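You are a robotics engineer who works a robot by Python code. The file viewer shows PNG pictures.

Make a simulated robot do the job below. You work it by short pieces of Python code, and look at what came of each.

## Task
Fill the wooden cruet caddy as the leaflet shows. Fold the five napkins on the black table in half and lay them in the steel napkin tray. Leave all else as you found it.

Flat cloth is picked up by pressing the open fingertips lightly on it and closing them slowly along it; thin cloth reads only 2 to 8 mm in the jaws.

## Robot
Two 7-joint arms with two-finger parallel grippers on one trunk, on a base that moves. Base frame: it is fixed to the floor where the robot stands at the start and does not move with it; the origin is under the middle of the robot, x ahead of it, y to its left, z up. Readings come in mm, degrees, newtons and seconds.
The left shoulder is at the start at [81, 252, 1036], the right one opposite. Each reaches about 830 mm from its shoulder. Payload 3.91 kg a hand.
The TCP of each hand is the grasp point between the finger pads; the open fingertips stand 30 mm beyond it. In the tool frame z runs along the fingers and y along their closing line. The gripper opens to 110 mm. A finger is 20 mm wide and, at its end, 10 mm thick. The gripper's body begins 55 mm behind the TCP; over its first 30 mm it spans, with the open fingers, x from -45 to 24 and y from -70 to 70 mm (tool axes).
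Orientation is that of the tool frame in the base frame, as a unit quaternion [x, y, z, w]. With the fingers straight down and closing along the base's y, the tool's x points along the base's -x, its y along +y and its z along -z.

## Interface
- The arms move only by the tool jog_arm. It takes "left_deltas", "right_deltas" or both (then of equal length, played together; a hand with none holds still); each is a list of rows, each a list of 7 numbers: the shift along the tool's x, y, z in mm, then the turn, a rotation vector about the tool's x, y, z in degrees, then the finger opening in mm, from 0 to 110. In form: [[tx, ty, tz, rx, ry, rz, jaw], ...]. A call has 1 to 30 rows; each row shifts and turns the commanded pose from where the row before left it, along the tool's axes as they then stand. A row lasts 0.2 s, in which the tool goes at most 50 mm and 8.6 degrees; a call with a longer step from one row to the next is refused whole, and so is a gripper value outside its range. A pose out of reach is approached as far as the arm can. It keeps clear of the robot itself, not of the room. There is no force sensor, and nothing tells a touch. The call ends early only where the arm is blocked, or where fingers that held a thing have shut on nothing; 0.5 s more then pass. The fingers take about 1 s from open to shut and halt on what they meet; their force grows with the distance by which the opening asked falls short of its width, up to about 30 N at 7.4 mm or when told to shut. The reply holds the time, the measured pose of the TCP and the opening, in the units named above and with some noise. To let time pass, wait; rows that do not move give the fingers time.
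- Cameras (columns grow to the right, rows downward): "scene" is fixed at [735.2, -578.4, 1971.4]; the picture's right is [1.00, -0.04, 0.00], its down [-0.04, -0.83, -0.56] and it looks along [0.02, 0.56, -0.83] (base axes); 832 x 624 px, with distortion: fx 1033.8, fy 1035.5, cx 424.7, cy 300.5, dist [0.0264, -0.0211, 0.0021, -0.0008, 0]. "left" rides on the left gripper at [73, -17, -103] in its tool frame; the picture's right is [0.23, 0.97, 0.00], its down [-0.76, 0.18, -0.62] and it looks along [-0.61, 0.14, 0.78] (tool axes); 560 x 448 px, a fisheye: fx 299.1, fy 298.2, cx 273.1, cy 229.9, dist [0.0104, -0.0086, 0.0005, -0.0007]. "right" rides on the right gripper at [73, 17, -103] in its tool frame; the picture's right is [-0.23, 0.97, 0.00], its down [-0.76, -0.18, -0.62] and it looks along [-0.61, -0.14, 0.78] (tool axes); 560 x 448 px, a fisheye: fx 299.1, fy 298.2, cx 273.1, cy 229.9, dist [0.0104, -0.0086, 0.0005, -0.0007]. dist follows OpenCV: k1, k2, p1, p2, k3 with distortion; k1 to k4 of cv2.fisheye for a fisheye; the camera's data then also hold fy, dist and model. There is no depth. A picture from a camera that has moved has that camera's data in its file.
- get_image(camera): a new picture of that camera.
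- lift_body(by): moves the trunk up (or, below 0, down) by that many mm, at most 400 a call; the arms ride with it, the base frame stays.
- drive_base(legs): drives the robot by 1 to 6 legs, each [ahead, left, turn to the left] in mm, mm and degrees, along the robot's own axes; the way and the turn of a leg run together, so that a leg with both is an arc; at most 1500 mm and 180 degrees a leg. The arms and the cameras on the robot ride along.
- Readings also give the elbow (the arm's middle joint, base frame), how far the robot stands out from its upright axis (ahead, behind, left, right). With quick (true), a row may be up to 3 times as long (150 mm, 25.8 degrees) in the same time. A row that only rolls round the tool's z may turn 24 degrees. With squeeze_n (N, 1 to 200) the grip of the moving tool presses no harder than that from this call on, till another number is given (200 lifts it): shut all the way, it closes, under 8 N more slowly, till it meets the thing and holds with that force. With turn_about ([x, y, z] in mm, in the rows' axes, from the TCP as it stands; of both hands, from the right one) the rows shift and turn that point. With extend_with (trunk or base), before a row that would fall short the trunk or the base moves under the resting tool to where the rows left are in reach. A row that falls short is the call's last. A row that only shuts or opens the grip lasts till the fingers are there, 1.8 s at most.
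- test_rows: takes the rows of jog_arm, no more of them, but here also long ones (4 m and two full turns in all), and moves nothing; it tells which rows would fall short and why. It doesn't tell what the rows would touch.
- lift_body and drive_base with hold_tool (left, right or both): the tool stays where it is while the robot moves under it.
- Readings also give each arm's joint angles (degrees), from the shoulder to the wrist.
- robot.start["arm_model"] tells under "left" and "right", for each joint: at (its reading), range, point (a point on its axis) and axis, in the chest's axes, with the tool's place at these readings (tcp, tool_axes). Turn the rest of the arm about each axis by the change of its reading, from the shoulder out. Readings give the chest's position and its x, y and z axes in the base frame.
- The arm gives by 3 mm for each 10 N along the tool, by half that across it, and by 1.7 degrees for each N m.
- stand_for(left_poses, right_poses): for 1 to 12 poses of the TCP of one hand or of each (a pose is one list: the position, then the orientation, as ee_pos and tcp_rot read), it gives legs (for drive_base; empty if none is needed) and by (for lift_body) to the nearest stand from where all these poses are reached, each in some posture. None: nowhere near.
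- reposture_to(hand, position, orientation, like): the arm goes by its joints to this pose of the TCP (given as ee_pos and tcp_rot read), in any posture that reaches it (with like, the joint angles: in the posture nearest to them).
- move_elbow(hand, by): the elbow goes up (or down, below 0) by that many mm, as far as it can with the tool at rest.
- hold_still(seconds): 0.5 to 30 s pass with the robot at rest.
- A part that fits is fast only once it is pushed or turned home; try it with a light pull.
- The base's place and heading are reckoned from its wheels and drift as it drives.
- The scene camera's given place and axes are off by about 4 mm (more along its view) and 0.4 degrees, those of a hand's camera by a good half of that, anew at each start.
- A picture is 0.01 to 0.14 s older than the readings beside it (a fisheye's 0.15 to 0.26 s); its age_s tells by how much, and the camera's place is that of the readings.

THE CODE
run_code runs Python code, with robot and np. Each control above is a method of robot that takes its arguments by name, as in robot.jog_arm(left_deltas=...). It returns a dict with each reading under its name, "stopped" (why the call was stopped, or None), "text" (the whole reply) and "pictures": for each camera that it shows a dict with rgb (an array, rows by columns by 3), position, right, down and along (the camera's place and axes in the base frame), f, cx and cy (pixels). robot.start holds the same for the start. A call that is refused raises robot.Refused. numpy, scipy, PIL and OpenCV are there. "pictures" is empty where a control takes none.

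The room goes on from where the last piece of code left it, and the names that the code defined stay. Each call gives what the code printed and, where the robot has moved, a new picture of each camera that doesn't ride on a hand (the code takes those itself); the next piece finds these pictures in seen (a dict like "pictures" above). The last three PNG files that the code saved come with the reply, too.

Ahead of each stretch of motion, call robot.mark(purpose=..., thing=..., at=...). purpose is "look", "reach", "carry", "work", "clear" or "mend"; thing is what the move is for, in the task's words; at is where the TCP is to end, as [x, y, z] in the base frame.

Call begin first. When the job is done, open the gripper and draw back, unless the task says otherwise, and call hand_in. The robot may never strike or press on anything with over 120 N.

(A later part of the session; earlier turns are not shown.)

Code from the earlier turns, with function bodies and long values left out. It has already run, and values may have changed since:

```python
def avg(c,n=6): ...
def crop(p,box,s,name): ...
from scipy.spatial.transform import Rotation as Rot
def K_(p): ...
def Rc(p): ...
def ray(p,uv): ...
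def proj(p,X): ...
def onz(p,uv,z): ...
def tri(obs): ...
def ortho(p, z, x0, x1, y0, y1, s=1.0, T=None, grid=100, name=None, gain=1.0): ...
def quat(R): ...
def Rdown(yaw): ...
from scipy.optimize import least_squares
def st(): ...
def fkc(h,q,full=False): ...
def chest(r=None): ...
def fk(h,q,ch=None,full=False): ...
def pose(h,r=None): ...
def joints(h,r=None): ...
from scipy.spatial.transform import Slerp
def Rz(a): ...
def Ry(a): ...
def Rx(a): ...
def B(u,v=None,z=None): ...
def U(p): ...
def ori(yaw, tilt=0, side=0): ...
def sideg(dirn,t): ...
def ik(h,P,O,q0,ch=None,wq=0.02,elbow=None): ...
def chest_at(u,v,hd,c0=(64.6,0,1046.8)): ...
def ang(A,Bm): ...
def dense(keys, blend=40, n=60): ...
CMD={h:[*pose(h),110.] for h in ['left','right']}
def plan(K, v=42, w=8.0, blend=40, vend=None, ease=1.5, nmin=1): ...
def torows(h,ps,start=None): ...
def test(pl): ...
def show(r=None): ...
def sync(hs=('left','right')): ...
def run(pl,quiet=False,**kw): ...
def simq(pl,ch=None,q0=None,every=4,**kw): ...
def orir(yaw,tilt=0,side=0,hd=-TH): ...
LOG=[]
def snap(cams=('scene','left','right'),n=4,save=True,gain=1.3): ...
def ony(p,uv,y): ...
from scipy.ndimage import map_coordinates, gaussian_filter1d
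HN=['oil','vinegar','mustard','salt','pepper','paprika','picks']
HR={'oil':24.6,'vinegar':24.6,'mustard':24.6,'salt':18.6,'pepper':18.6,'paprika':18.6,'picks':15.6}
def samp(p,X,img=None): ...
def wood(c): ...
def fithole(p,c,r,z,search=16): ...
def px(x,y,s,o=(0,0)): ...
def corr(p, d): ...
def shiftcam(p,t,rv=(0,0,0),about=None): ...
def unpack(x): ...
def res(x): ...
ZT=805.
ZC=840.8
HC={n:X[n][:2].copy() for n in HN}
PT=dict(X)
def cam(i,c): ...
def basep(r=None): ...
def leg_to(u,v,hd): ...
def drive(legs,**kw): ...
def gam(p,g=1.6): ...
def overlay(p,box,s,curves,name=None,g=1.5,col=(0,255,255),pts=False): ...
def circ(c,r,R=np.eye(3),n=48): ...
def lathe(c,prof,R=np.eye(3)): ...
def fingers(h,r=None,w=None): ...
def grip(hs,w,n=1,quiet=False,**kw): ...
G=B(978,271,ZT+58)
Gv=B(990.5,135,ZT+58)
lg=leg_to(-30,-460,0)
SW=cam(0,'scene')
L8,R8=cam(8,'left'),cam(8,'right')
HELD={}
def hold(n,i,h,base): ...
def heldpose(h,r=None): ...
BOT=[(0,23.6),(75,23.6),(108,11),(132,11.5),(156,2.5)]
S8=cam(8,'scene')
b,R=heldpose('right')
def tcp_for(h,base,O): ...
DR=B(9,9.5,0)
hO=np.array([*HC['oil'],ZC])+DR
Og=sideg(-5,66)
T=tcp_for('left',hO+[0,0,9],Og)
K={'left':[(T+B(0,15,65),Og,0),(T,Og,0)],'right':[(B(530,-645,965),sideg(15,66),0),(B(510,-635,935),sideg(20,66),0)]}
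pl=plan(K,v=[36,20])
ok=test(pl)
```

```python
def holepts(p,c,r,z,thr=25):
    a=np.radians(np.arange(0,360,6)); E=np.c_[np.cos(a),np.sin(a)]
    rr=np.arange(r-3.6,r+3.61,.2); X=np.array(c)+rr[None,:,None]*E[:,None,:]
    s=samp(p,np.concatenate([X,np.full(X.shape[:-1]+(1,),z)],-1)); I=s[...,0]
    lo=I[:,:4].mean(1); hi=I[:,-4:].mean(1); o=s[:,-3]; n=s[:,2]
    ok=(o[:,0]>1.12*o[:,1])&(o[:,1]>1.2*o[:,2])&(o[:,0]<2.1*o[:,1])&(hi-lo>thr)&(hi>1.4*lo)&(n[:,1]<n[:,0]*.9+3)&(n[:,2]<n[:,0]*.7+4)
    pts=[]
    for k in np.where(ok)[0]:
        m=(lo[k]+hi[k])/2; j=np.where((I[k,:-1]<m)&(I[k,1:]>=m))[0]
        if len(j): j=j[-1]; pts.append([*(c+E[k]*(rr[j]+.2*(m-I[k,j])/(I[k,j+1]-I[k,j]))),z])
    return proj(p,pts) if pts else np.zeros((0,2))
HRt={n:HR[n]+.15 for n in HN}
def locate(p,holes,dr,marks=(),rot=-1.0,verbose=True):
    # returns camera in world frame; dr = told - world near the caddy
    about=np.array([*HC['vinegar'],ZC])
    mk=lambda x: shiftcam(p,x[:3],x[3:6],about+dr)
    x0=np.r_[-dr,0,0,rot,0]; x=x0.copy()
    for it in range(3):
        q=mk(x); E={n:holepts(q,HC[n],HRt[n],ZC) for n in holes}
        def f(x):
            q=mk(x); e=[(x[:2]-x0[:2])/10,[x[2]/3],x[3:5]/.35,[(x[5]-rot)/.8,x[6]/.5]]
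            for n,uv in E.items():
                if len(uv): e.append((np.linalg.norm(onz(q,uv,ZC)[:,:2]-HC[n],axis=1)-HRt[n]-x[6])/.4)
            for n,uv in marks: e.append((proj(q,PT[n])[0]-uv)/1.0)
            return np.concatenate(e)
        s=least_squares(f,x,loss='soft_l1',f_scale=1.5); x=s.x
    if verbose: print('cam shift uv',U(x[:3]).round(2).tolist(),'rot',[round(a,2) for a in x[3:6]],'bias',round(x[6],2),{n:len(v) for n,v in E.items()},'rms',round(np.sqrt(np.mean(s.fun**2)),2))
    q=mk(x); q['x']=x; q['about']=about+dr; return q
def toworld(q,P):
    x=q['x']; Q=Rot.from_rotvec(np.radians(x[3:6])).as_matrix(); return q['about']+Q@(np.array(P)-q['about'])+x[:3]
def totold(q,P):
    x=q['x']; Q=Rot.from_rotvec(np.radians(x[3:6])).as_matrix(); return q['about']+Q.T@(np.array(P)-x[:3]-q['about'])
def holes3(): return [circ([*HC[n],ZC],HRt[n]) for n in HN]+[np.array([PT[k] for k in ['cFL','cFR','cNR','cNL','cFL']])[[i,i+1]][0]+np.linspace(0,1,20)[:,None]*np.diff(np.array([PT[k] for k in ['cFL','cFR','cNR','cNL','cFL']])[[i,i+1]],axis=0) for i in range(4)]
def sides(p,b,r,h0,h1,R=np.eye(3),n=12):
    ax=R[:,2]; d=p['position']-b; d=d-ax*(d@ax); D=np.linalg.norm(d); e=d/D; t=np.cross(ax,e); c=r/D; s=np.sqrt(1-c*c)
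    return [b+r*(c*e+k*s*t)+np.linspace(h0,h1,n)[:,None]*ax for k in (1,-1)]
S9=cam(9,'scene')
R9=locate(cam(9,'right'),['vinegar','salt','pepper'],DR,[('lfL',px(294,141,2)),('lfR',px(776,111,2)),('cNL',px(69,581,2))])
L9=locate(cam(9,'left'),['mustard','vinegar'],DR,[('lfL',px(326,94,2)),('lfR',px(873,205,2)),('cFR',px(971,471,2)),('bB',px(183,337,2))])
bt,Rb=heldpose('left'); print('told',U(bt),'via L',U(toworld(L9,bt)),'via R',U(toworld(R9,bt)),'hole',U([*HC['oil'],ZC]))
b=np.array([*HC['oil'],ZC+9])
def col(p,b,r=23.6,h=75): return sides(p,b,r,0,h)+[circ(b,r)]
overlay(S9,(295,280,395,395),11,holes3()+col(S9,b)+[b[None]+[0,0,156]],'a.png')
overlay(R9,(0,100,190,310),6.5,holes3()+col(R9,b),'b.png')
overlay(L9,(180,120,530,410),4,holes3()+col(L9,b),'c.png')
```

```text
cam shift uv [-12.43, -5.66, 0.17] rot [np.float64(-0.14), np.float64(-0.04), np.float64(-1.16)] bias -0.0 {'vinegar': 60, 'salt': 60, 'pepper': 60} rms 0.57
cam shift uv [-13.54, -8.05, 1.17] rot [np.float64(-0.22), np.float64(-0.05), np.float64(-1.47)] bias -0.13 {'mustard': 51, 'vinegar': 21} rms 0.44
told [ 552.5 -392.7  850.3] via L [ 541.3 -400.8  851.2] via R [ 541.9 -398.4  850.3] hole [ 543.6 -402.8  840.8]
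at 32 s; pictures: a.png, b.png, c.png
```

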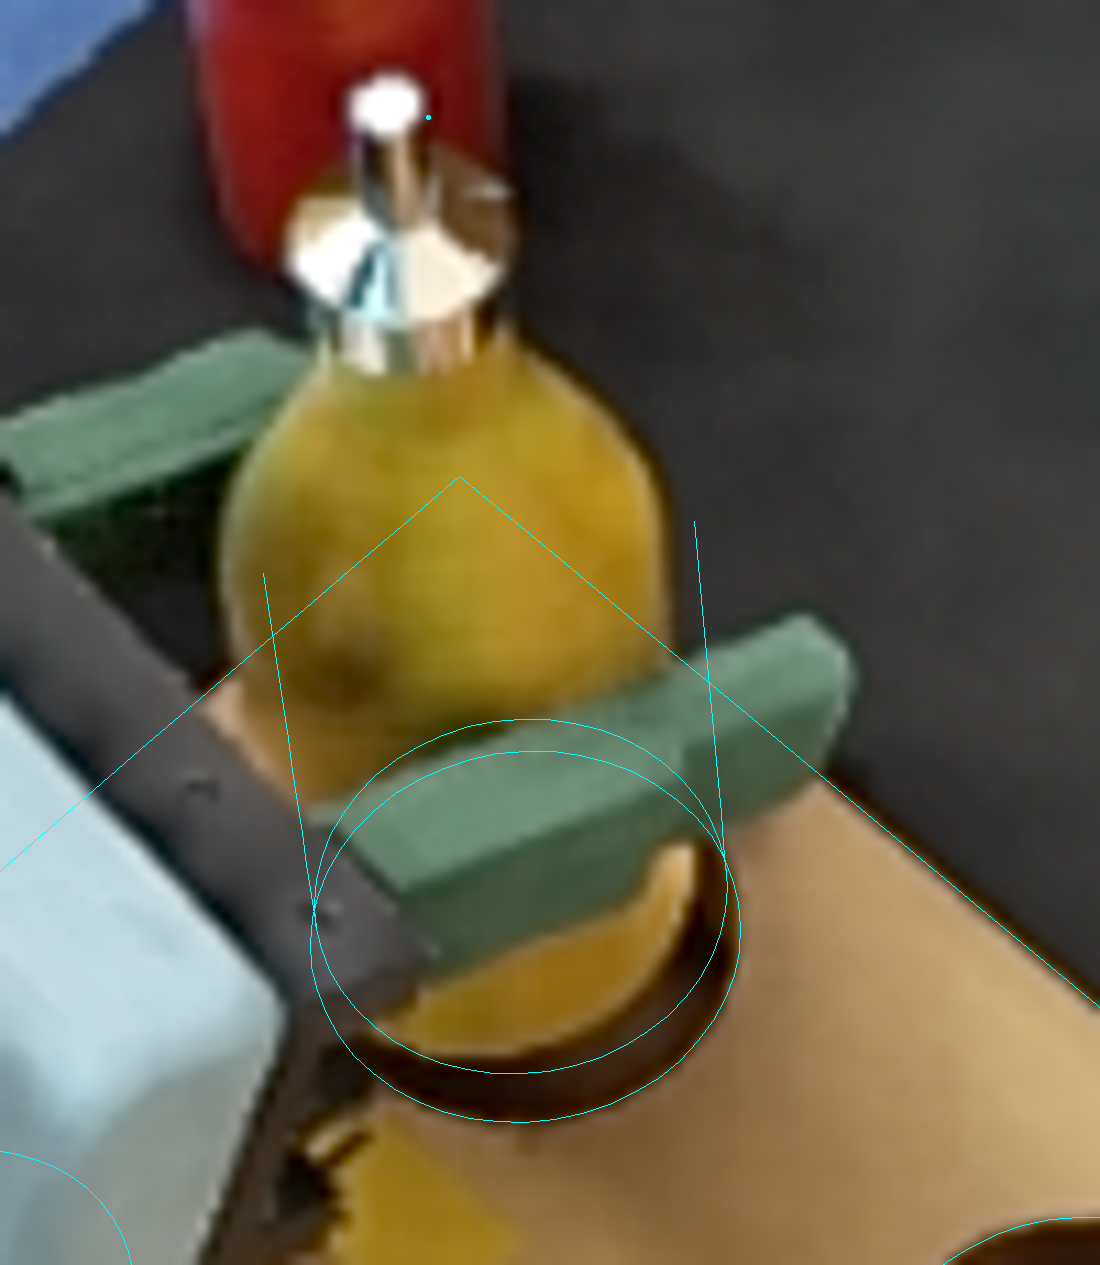

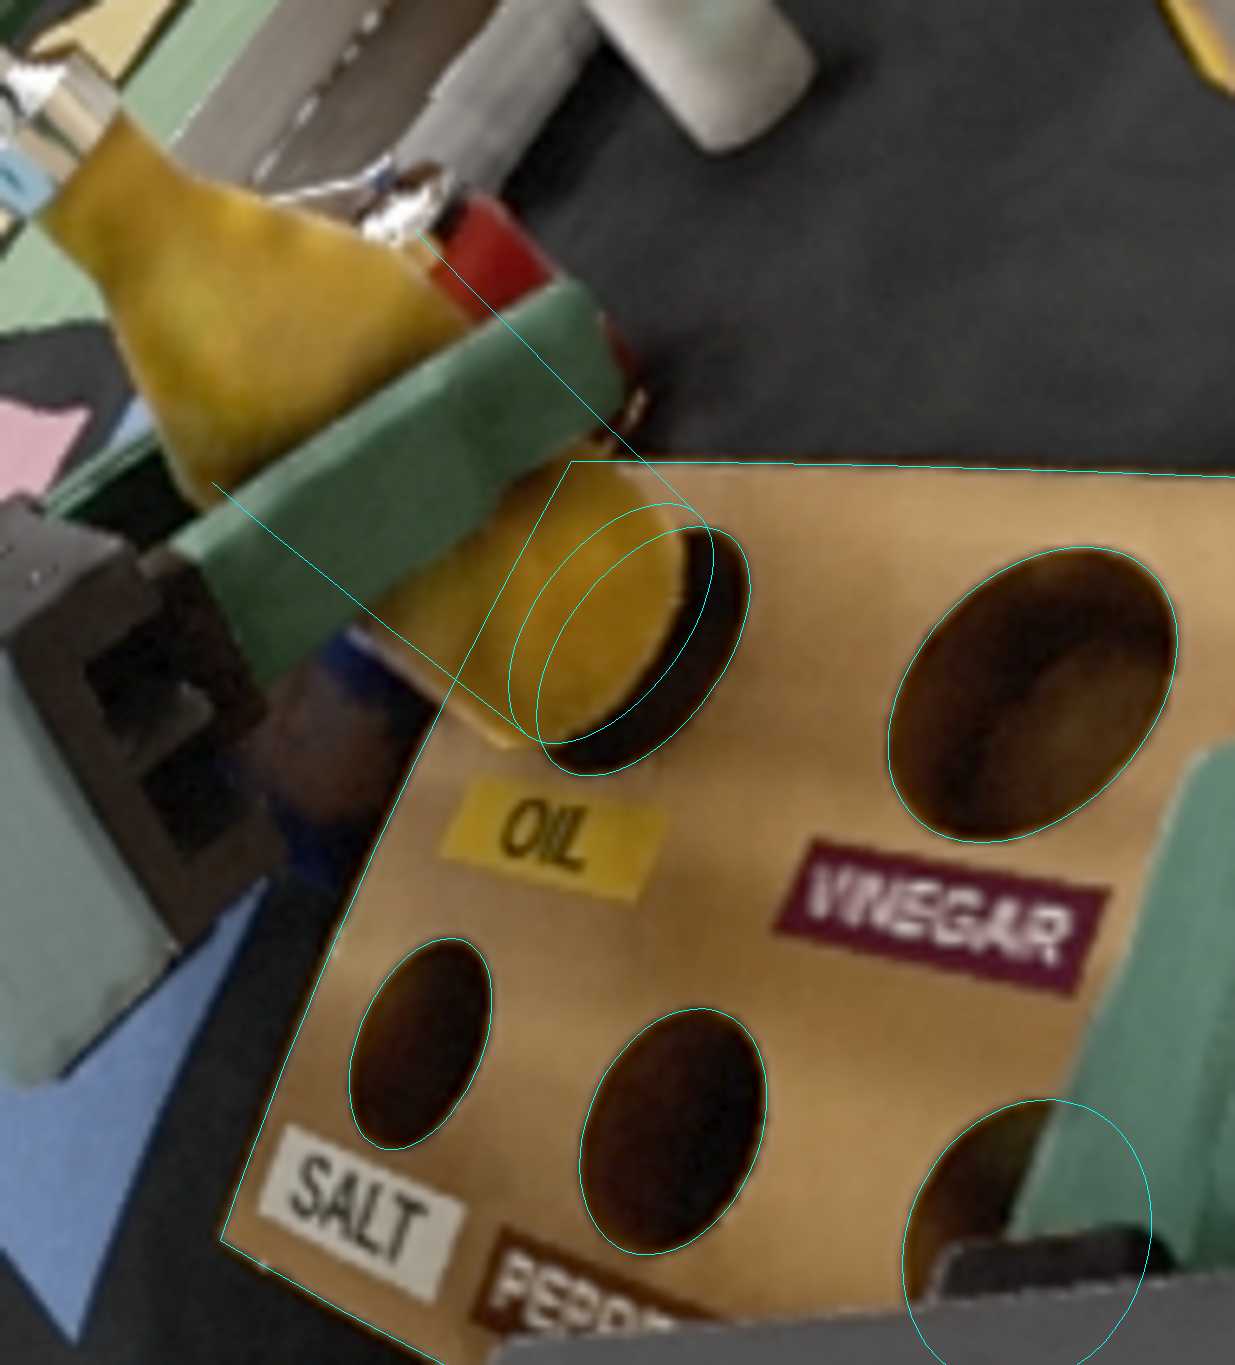

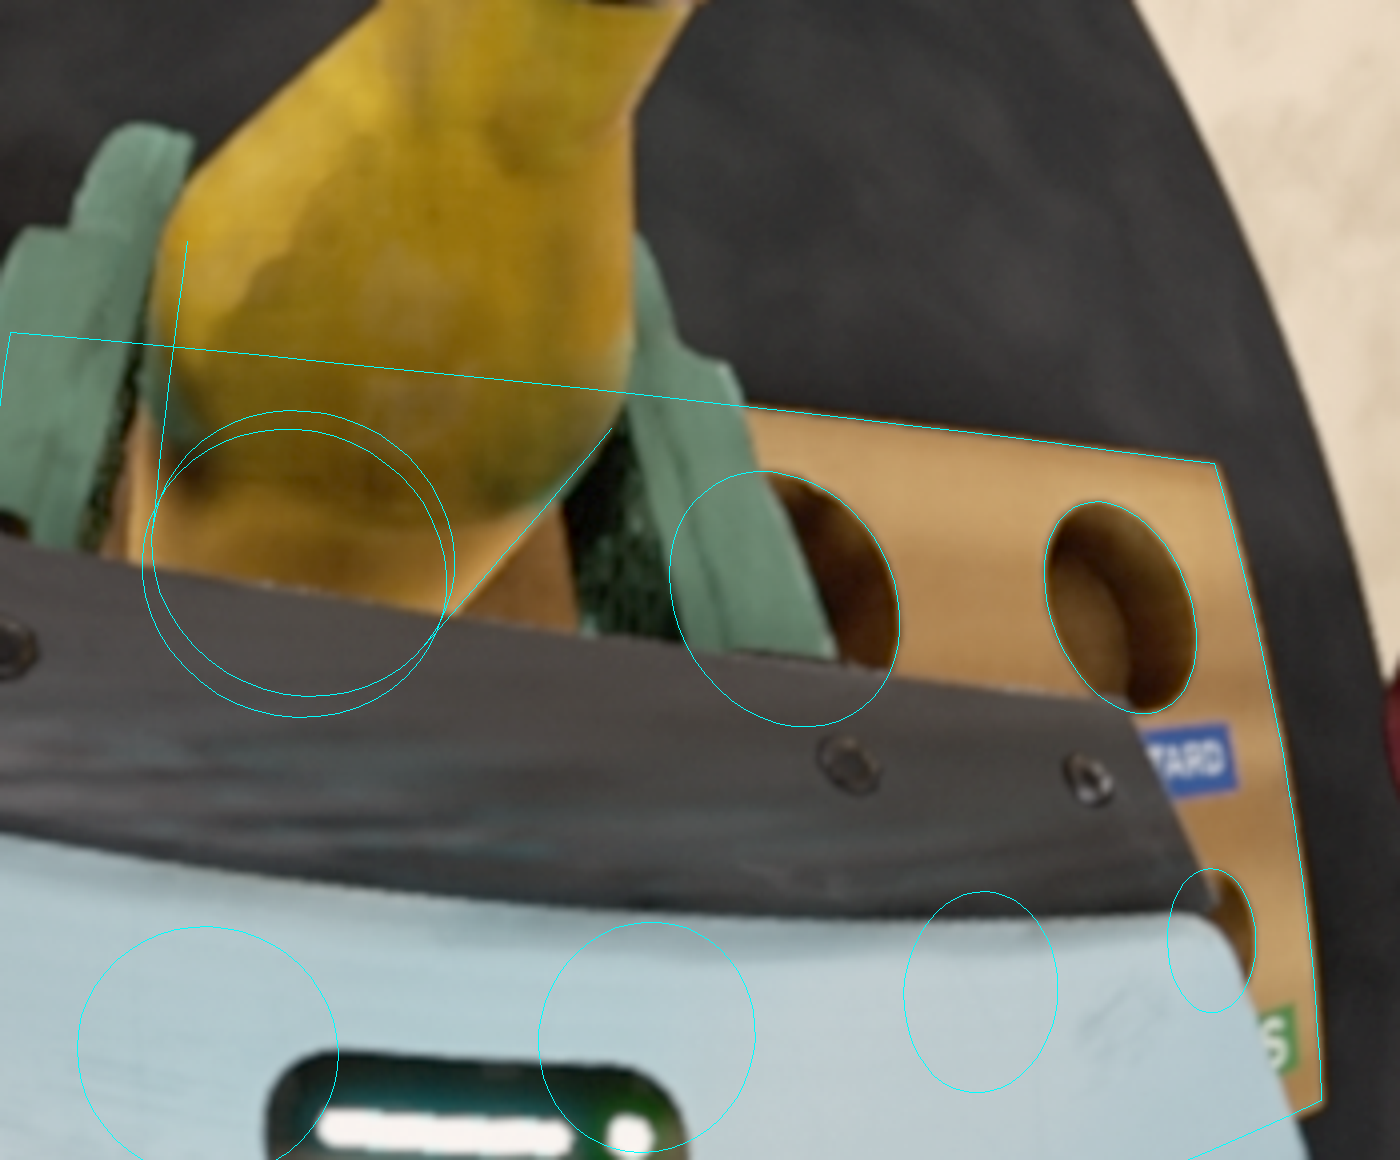

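```python
def snapedge(p,uv,nrm,w=2.0):
    t=np.arange(-w-1,w+1.01,.1); tg=np.array([-nrm[1],nrm[0]]); img=p['rgb'].astype(np.float32); prof=0
    for k in (-1,0,1):
        Q=uv+k*tg+t[:,None]*nrm; prof=prof+np.stack([map_coordinates(img[...,c],[Q[:,1],Q[:,0]],order=3) for c in range(3)],-1)
    g=np.linalg.norm(gaussian_filter1d(prof,4,axis=0,order=1),axis=1); g[np.abs(t)>w]=0
    return uv+t[g.argmax()]*nrm
def fitcyl(views,b0,r0,axis=(0,0,1),stilt=.6,sr=.5,sz=2.5,refine=True,verbose=True):
    # views: list of (cam, side pixels, rim pixels, [(pixel,h)] axis points)
    b0=np.array(b0,float); axis=np.array(axis,float); views=[list(v) for v in views]
    def parts(x):
        ax=axis+np.r_[np.radians(x[3:5]),0]; return x[:3],ax/np.linalg.norm(ax),x[5]
    def sres(p,uv,b,ax,r):
        d=ray(p,uv); n=np.cross(d,ax); n/=np.linalg.norm(n,axis=1)[:,None]; return np.abs(n@(p['position']-b))-r
    def rres(p,uv,b,ax,r):
        d=ray(p,uv); t=((b-p['position'])@ax)/(d@ax); return np.linalg.norm(p['position']+d*t[:,None]-b,axis=1)-r
    def f(x):
        b,ax,r=parts(x); e=[(x[:2]-b0[:2])/20,[(x[2]-b0[2])/sz,(r-r0)/sr],x[3:5]/stilt,x[6:]/.3]
        for k,(p,sd,rm,ap) in enumerate(views):
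            if len(sd): e.append(sres(p,sd,b,ax,r+x[6+k])/.35)
            if len(rm): e.append(rres(p,rm,b,ax,r+x[6+k])/.5)
            for uv,h in ap:
                d=ray(p,uv)[0]; v=b+ax*h-p['position']; e.append((v-d*(v@d))/.7)
        return np.concatenate(e)
    x=least_squares(f,np.r_[b0,0,0,r0,np.zeros(len(views))],loss='soft_l1').x
    if refine:
        b,ax,r=parts(x)
        for v in views:
            for j,fn in ((1,sres),(2,rres)):
                new=[]
                for uv in v[j]:
                    g=np.array([fn(v[0],uv+d,b,ax,r)[0]-fn(v[0],uv-d,b,ax,r)[0] for d in np.eye(2)*.3]); new.append(snapedge(v[0],np.array(uv),g/np.linalg.norm(g),1.0))
                v[j]=new
    s=least_squares(f,x,loss='soft_l1'); b,ax,r=parts(s.x); sd=np.sqrt(np.diag(np.linalg.inv(s.jac.T@s.jac)))
    if verbose: print('bottom',U(b).round(2).tolist(),'tilt uv',np.degrees(U(ax)[:2]).round(2).tolist(),'r',round(r,2),'bias',s.x[6:].round(2).tolist(),'sd',sd[:5].round(2).tolist(),'rms',round(np.sqrt(np.mean(s.fun**2)),2))
    return b,ax,r
def PX(l,s,o): return [px(x,y,s,o) for x,y in l]
vs=[(S9,PX([(220,580),(232,660),(668,530),(673,620),(697,860)],11,(295,280)),PX([(400,1042),(470,1057),(560,1043),(630,1000),(680,935)],11,(295,280)),[(px(386,105,11,(295,280)),156)]),
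(R9,PX([(200,505),(355,630),(480,730),(440,287),(470,320),(625,468),(665,512)],6.5,(0,100)),PX([(683,580),(660,645),(610,705),(545,742)],6.5,(0,100)),[]),
(L9,PX([(128,545),(137,430),(445,610),(540,515)],4,(180,120)),[],[])]
b,ax,r=fitcyl(vs,toworld(L9,bt),23.6,refine=False); b,ax,r=fitcyl(vs,toworld(L9,bt),23.6)
fitcyl(vs[:2],toworld(L9,bt),23.6); fitcyl(vs[1:],toworld(L9,bt),23.6)
print('need',U(np.array([*HC['oil'],ZC])-b))
def Rax(ax): return Rot.align_vectors([ax],[[0,0,1]])[0].as_matrix()
def col(p,b,r=23.6,h=75,ax=(0,0,1)): R=Rax(ax); return sides(p,b,r,0,h,R)+[circ(b,r,R)]
overlay(S9,(295,280,395,395),11,col(S9,b,r,75,ax)+[b[None]+ax*156],'a.png')
overlay(R9,(0,100,130,230),9,col(R9,b,r,75,ax),'b.png')
overlay(L9,(180,170,380,300),6,col(L9,b,r,75,ax),'c.png')
```

```text
bottom [541.4, -399.33, 852.96] tilt uv [-0.38, -0.43] r 23.94 bias [0.23, 0.06, -0.16] sd [0.22, 0.29, 0.35, 0.22, 0.31] rms 0.79
bottom [541.43, -399.4, 852.63] tilt uv [-0.51, -0.25] r 23.88 bias [-0.04, 0.03, 0.1] sd [0.23, 0.29, 0.35, 0.23, 0.33] rms 1.17
bottom [541.85, -398.45, 851.73] tilt uv [-0.43, -0.32] r 23.92 bias [0.11, -0.0] sd [0.27, 0.5, 0.54, 0.23, 0.33] rms 1.1
bottom [541.39, -399.68, 852.49] tilt uv [-0.48, -0.19] r 23.87 bias [-0.04, 0.13] sd [0.35, 0.37, 0.4, 0.43, 0.58] rms 1.35
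need [  2.2  -3.4 -11.8]
at 32 s; pictures: a.png, b.png, c.png
```

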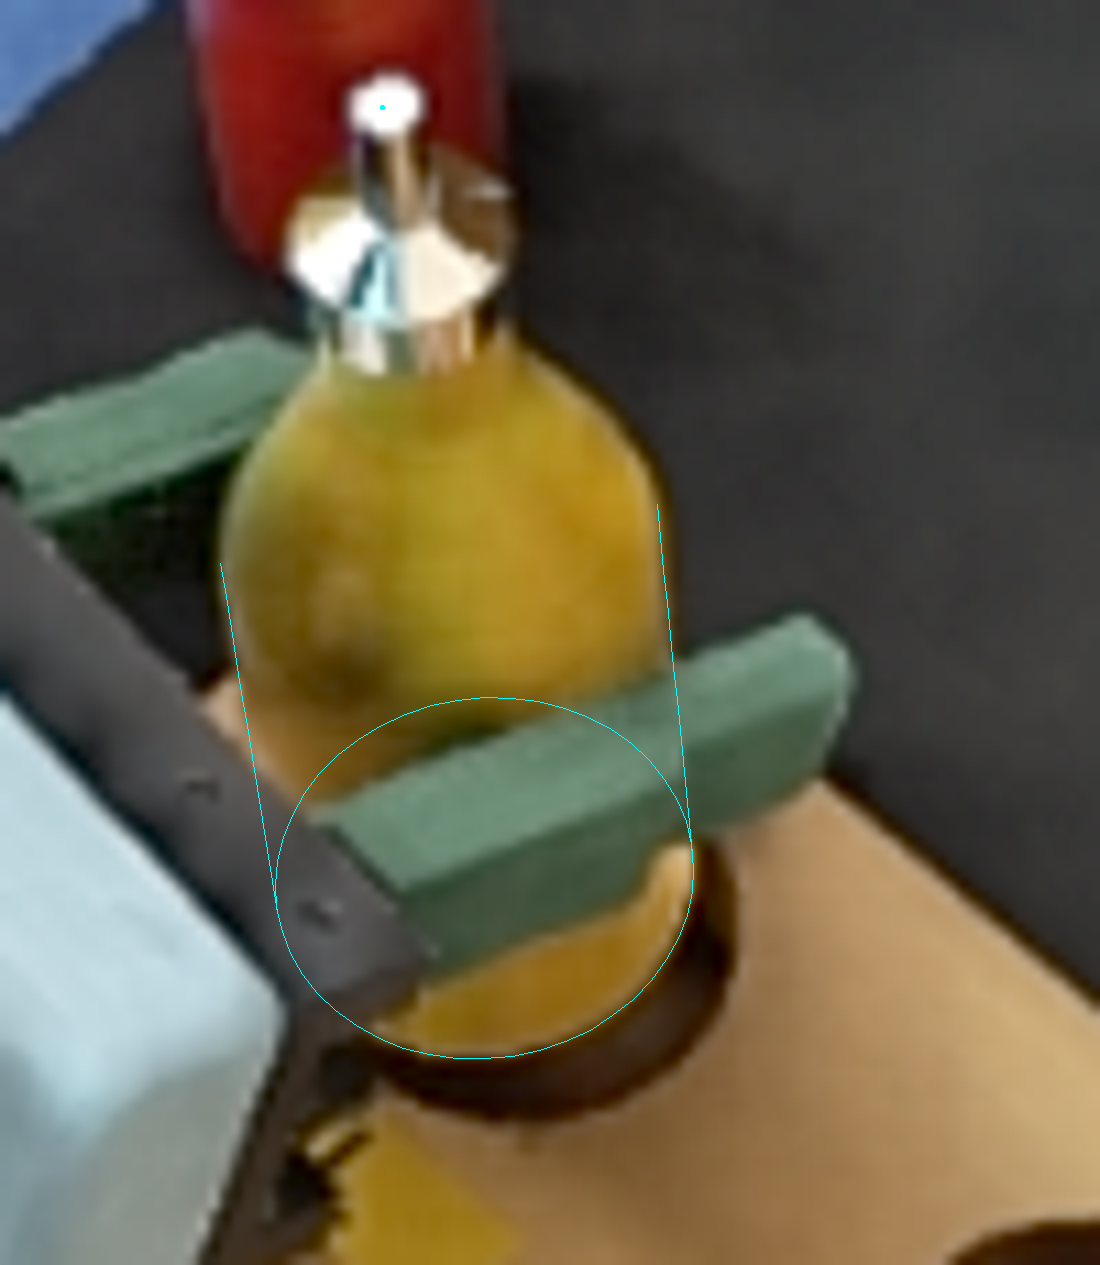

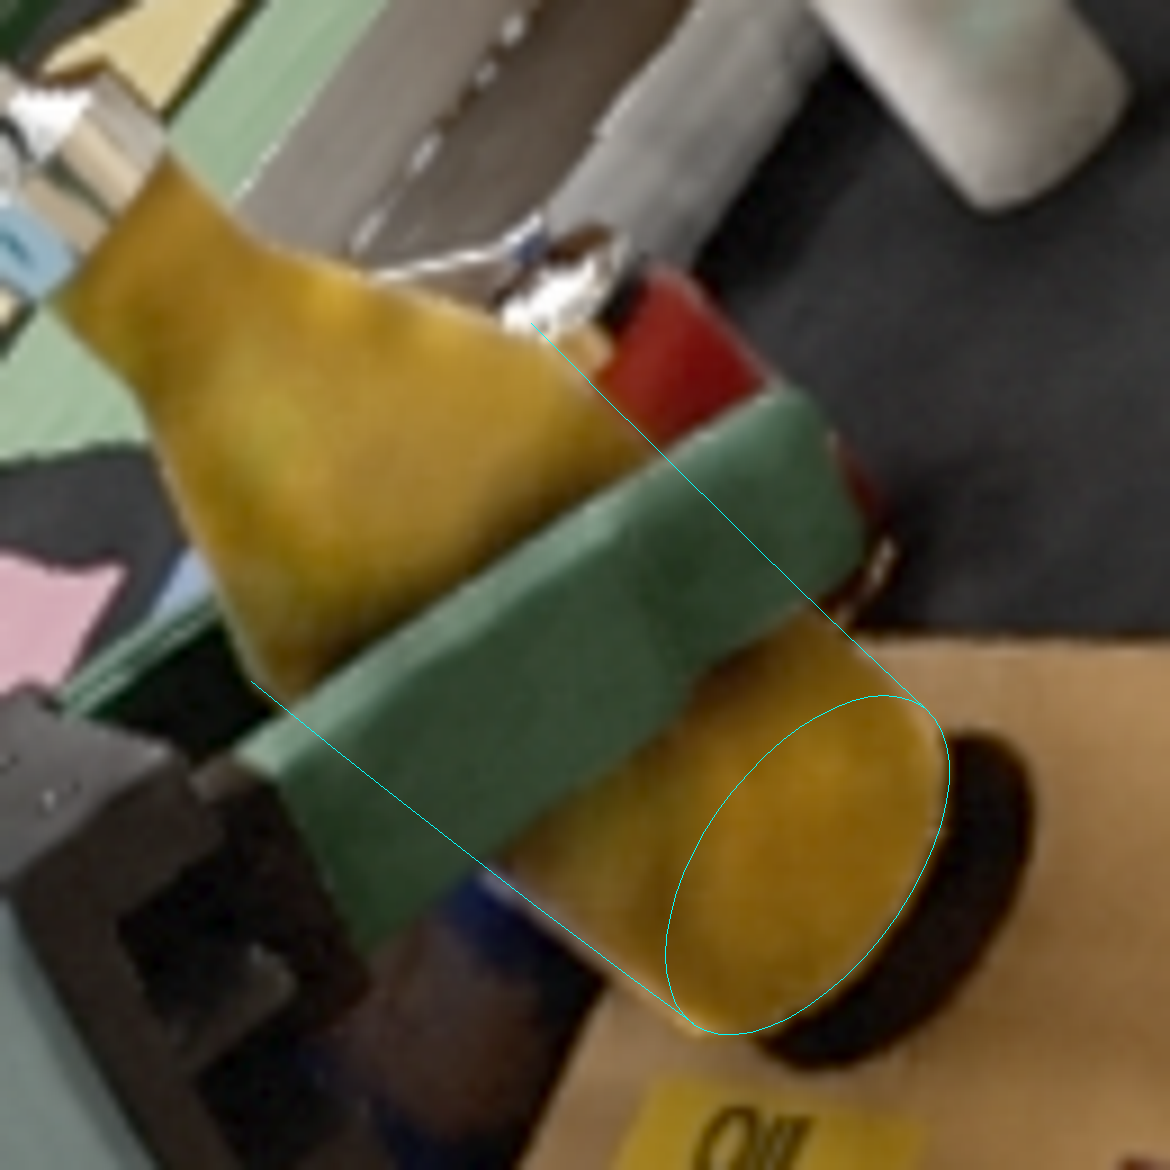

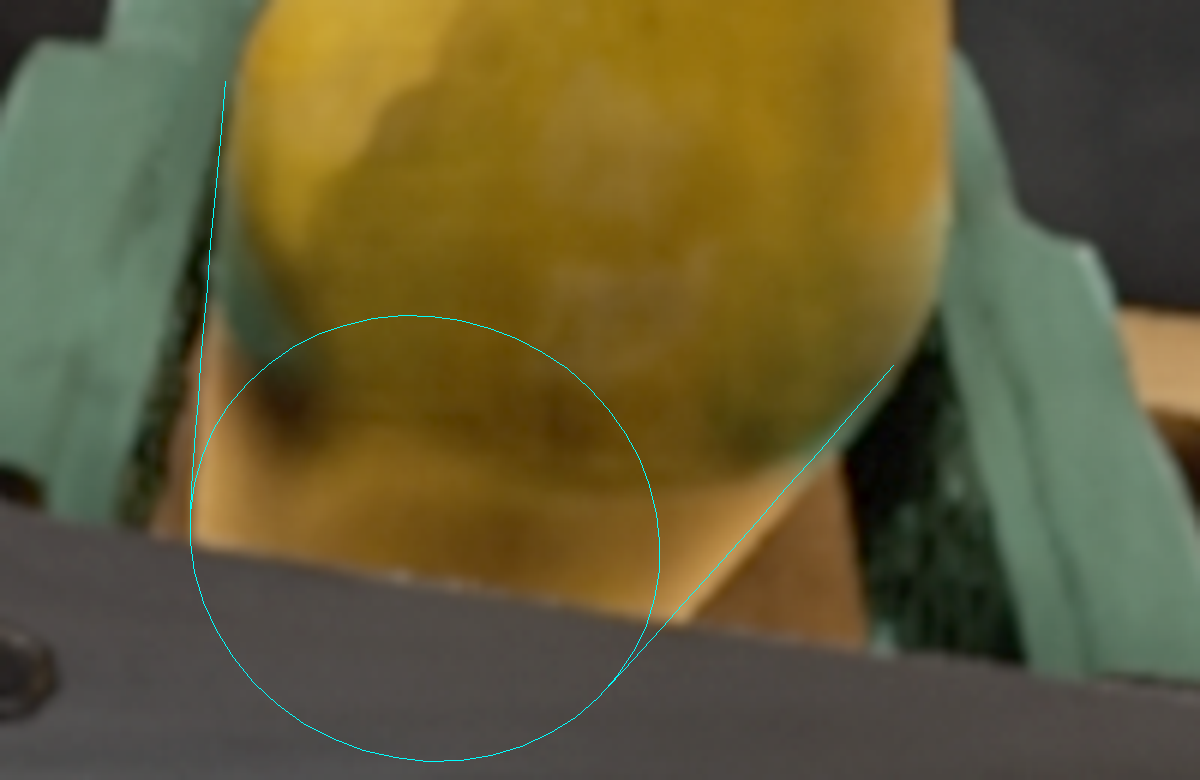

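```python
def line(h,d,n=3,jaw=None,quiet=False,O=None,**kw):
    P,R,j=CMD[h]; j2=j if jaw is None else jaw; O=R if O is None else O
    sl=Slerp([0,1],Rot.from_matrix([R,O]))
    return run({h:[(P+np.array(d)*k/n,sl(k/n).as_matrix(),j+(j2-j)*k/n) for k in range(1,n+1)]},quiet=quiet,**kw)
P0=pose('left')[0]; goal=P0+B(2.2,-3.4,0)
line('left',B(2.2,-3.4,-7),2); e=goal-pose('left')[0]; print('left to do',U(e))
```

```text
left uvz [ 555.3 -395.4  900.3] err [0.2 0.7 0.3] 0.15 w 46.8 q [ 125.   29. -102.  119. -162.   82.   98.] elb [ 358.  -78. 1036.]
right uvz [ 509.6 -635.5  935. ] err [-0.4 -0.5  0. ] 0.22 w 47.2 q [ 126.   59.  -97.  136. -158.   58.   80.] elb [ 247. -986. 1039.]
t 32.9 base uv [ -34.1 -462.1] 0.0 chest [350.8, -304.4, 1047.8] out [620.0, 320.0, 450.0, 590.0] stopped None
left to do [-0.1 -0.   7.2]
at 33 s; pictures: scene
```

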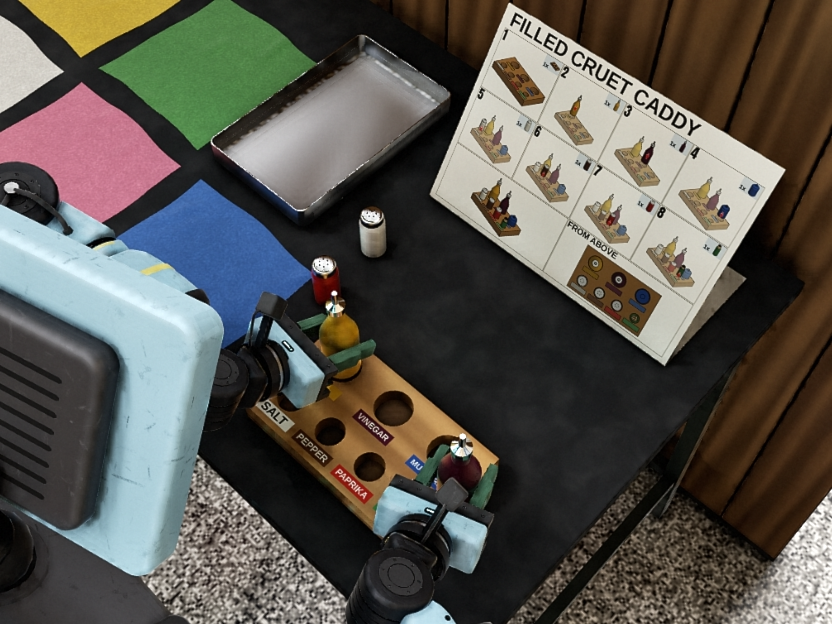

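```python
line('left',[0,0,-9],3); o=snap(save=False); i=len(LOG)-1
R10=locate(cam(i,'right'),['vinegar','salt','pepper'],DR,[('lfL',px(294,141,2)),('lfR',px(776,111,2)),('cNL',px(69,581,2))])
bb=b+pose('left')[0]-P0
overlay(cam(i,'scene'),(295,280,395,395),9,col(S9,bb,r,75,ax)+[bb[None]+ax*156],'a.png')
overlay(R10,(0,100,130,230),8,col(R10,bb,r,75,ax)+holes3(),'b.png')
```

```text
left uvz [ 555.  -395.4  891.6] err [-0.1  0.7  0.6] 0.23 w 46.8 q [ 124.   28. -102.  119. -163.   82.   98.] elb [ 358.  -79. 1030.]
right uvz [ 509.6 -635.7  935. ] err [-0.4 -0.7  0. ] 0.22 w 47.2 q [ 126.   59.  -97.  136. -158.   58.   80.] elb [ 247. -986. 1039.]
t 33.9 base uv [ -34.1 -462.1] 0.0 chest [350.8, -304.4, 1047.8] out [620.0, 320.0, 450.0, 590.0] stopped None
snap 10
cam shift uv [-12.38, -5.54, 0.19] rot [np.float64(-0.12), np.float64(-0.06), np.float64(-1.19)] bias 0.02 {'vinegar': 60, 'salt': 60, 'pepper': 60} rms 0.6
at 34 s; pictures: scene, a.png, b.png
```

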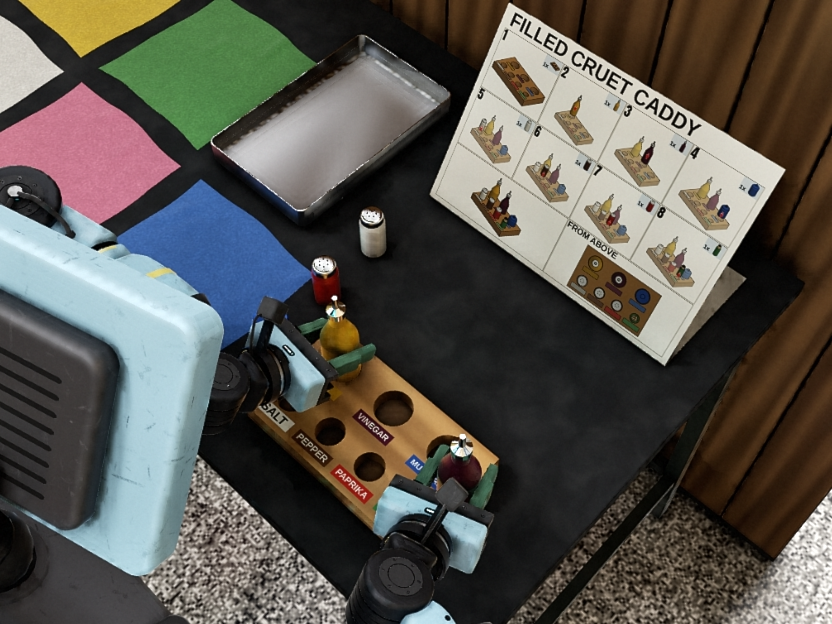

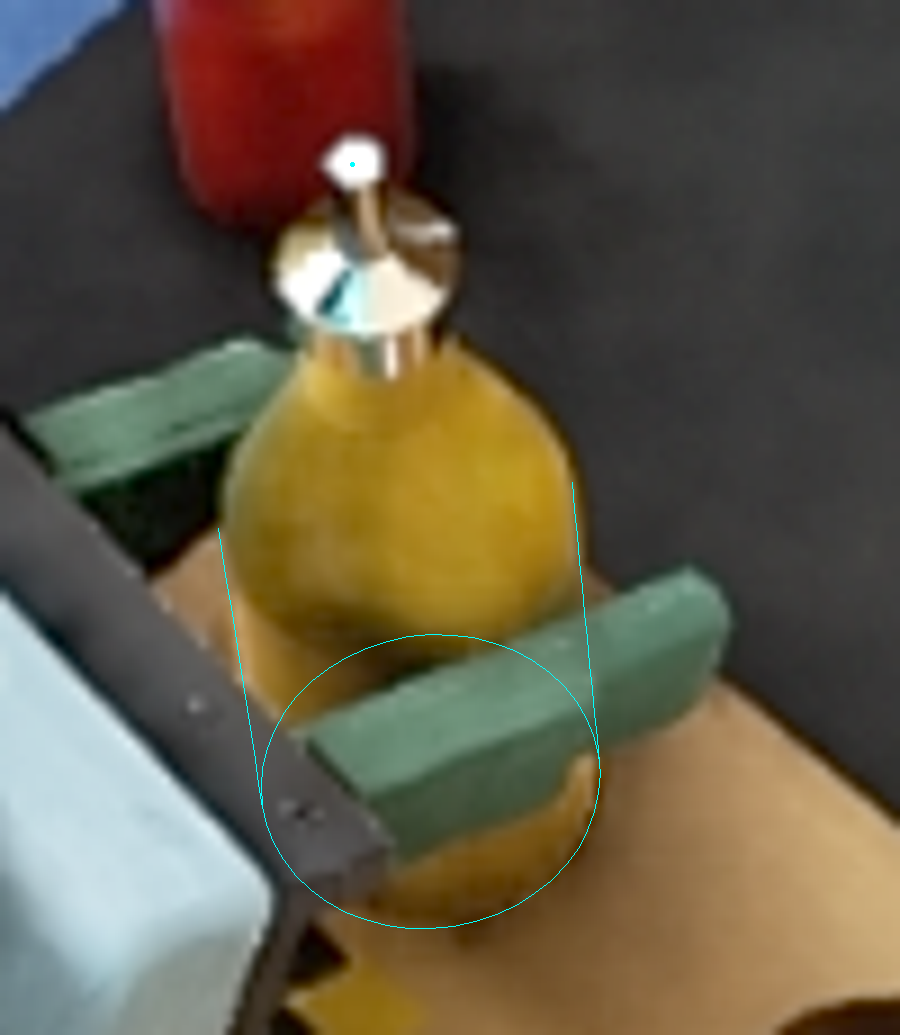

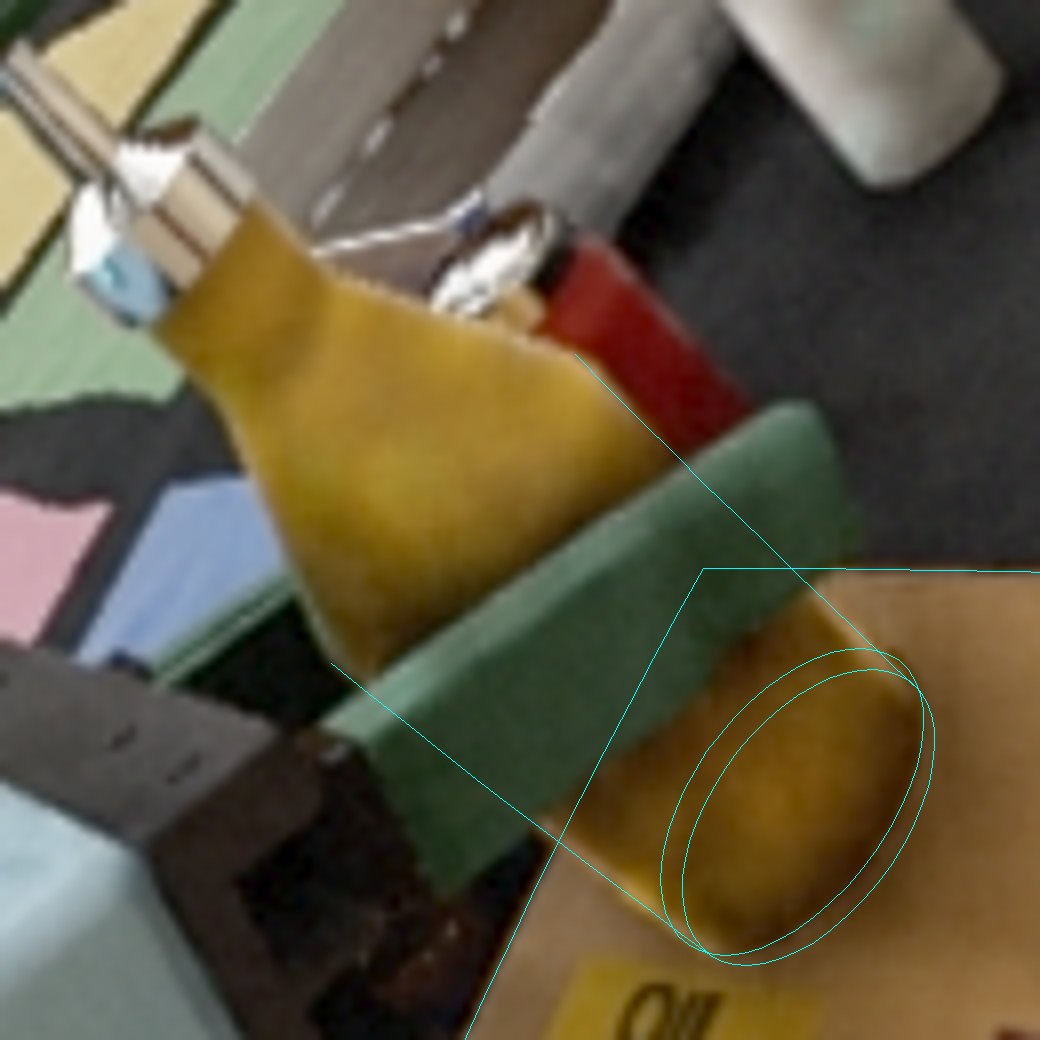

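```python
line('left',[0,0,-19.5],4); o=snap(save=False); i=len(LOG)-1
bb=b+pose('left')[0]-P0; print(U(bb))
overlay(cam(i,'scene'),(295,280,395,395),9,col(S9,bb,r,75,ax)+[bb[None]+ax*156],'a.png')
overlay(locate(cam(i,'right'),['vinegar','salt','pepper'],DR,[('lfL',px(294,141,2)),('lfR',px(776,111,2))]),(0,100,130,230),8,col(R10,bb,r,75,ax)+holes3(),'b.png')
```

```text
left uvz [ 555.  -395.2  873.5] err [-0.1  0.9  2. ] 0.09 w 46.8 q [ 127.   27. -109.  118. -164.   80.  104.] elb [ 361.  -86. 1043.]
right uvz [ 509.7 -635.5  935.4] err [-0.3 -0.5  0.4] 0.22 w 47.2 q [ 126.   59.  -97.  136. -158.   58.   80.] elb [ 247. -986. 1039.]
t 35.1 base uv [ -34.1 -462.1] 0.0 chest [350.7, -304.5, 1047.4] out [620.0, 320.0, 450.0, 590.0] stopped None
snap 11
[ 543.4 -402.6  818.6]
cam shift uv [-12.25, -5.65, -0.05] rot [np.float64(-0.04), np.float64(-0.05), np.float64(-1.3)] bias 0.1 {'vinegar': 60, 'salt': 36, 'pepper': 60} rms 0.94
at 35 s; pictures: scene, a.png, b.png
```

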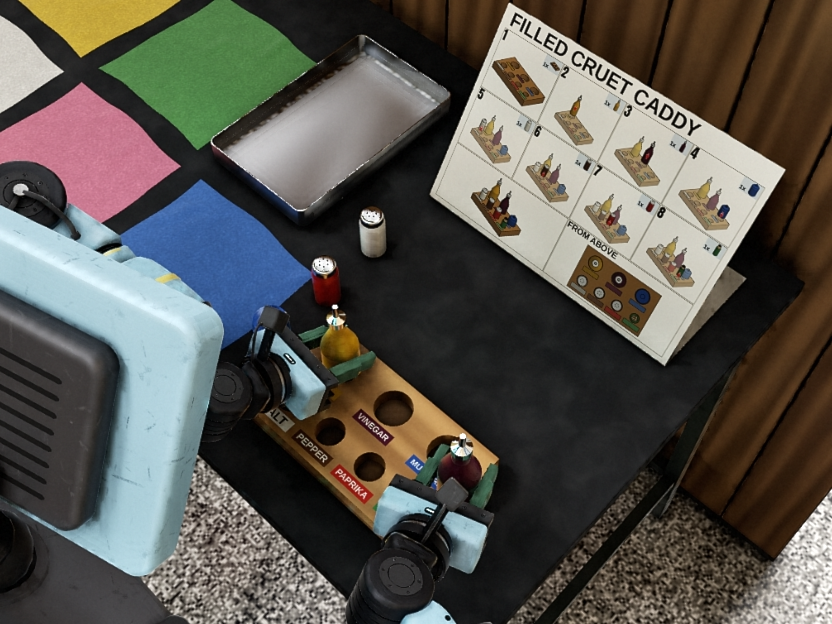

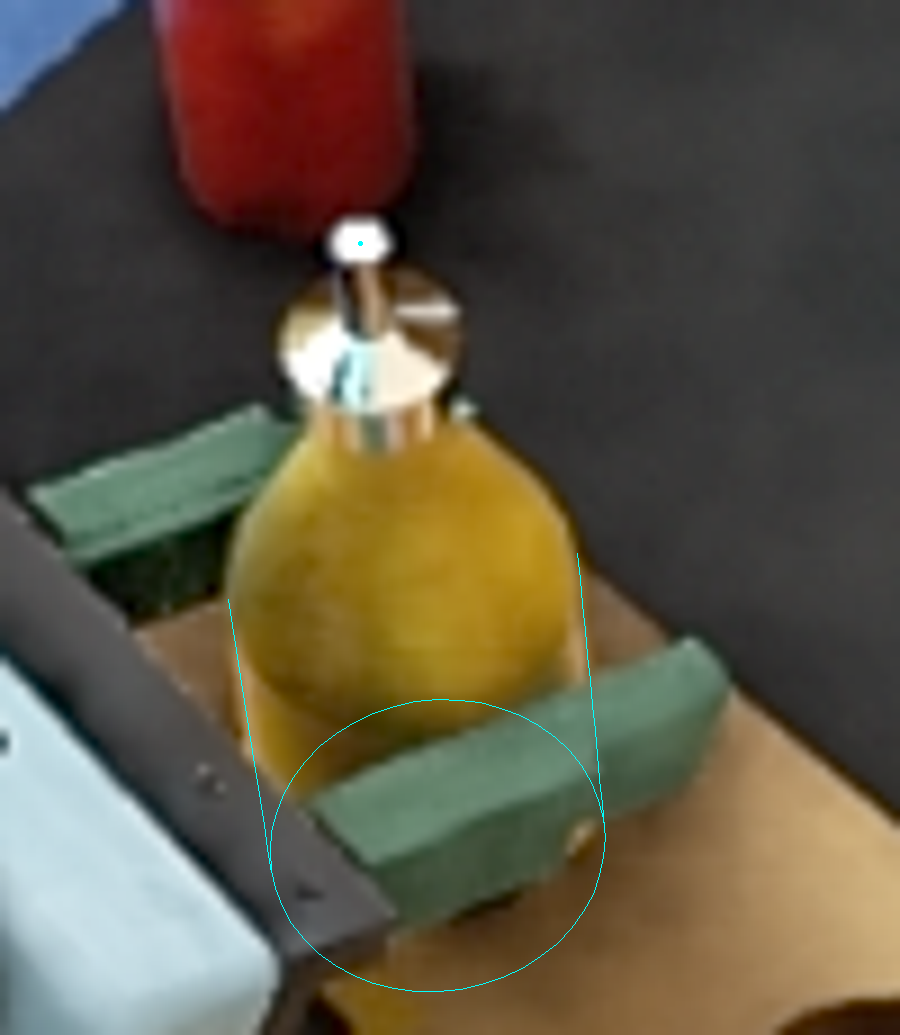

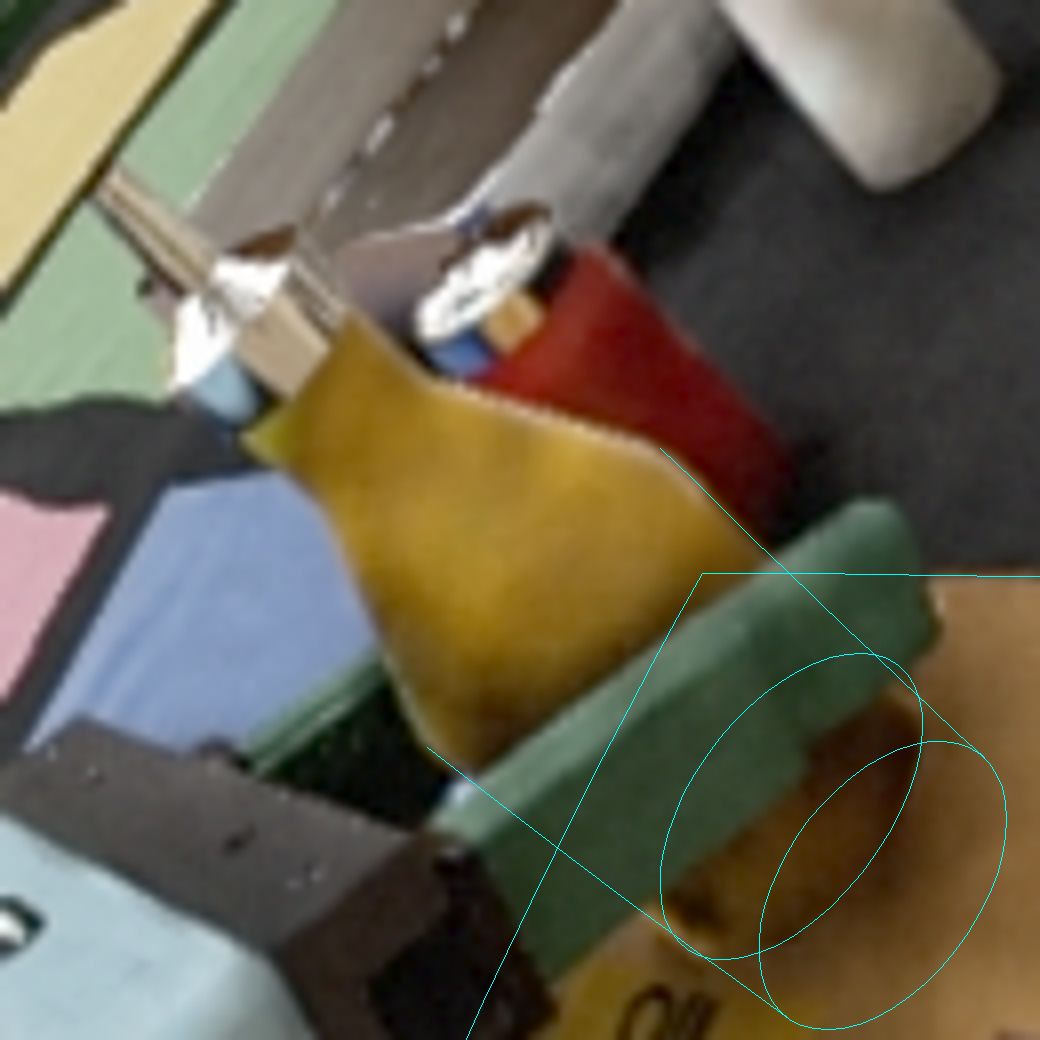

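```python
robot.mark(purpose='clear',thing='oil bottle',at=B(640,-280,1005).round().tolist())
grip('left',68,quiet=True)
hV=totold(R9,[*HC['vinegar'],ZC]); print(U(hV))
Ov=sideg(8,66); T=tcp_for('right',hV+[0,0,8],Ov)
pL,OL,_=CMD['left']; pR,OR,_=CMD['right']
K={'left':[(pL-OL[:,2]*78,OL,68,15),(B(490,-290,985),sideg(-5,50),68),(B(590,-280,1005),sideg(0,28),66),(B(640,-280,1005),sideg(0,15),64)],
   'right':[(pR,OR,0),(pR+B(8,20,0),OR,0),(T+B(0,-10,22),Ov,0),(T,Ov,0)]}
pl=plan(K,v=[28,40,40,22]); ok=test(pl); simq(pl)
```

```text
[ 555.1 -487.1  840.6]
13 rows: every row is in reach
left 0 [ 547. -395.  875.] [ 127.   27. -109.  120. -164.   82.  105.] 0.0 elb [ 361.  -86. 1043.]
left 4 [ 487. -345.  940.] [ 136.   39. -102.  136. -146.   86.   99.] 0.0 elb [ 325.  -26. 1088.]
left 8 [ 565. -283. 1000.] [ 143.   41.  -93.  107. -104.   80.   66.] 0.0 elb [ 307.  -14. 1123.]
left 12 [ 640. -280. 1005.] [140.  26. -92.  68. -88.  90.  42.] 0.0 elb [ 352.  -95. 1125.]
right 0 [ 510. -635.  935.] [ 126.   59.  -97.  136. -158.   58.   80.] 0.0 elb [ 247. -985. 1039.]
right 4 [ 514. -626.  935.] [ 126.   57.  -97.  135. -158.   59.   81.] 0.0 elb [ 256. -978. 1039.]
right 8 [ 546. -526.  930.] [ 124.   32.  -95.  122. -159.   79.   90.] 0.0 elb [ 349. -866. 1033.]
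right 12 [ 555. -486.  906.] [ 121.   23.  -97.  115. -162.   83.   93.] 0.0 elb [ 368. -816. 1018.]
at 36 s; pictures: scene
```

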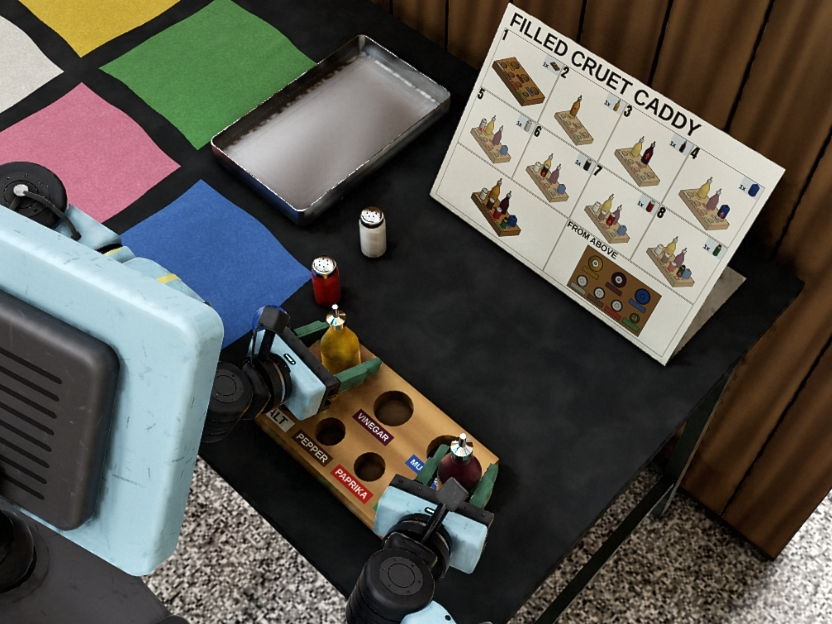

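```python
K['left'][0]=(pL-OL[:,2]*88,OL,68,12)
pl=plan(K,v=[24,36,40,22])
if test(pl):
    robot.mark(purpose='carry',thing='vinegar bottle',at=(T-[0,0,32]).round().tolist())
    run(pl); o=snap(n=8)
```

```text
14 rows: every row is in reach
left uvz [ 639.5 -279.1 1005.9] err [-0.5  0.9  0.9] 0.12 w 64.8 q [142.  26. -94.  68. -86.  89.  42.] elb [ 350.  -95. 1131.]
right uvz [ 555.4 -485.8  906.4] err [-0.1  0.2  0.3] 0.23 w 47.2 q [ 121.   23.  -96.  115. -162.   83.   93.] elb [ 368. -818. 1017.]
t 39.0 base uv [ -34.2 -462. ] 0.0 chest [350.9, -304.7, 1046.5] out [740.0, 320.0, 440.0, 410.0] stopped None
snap 12
at 39 s; pictures: scene, left.png, right.png
```

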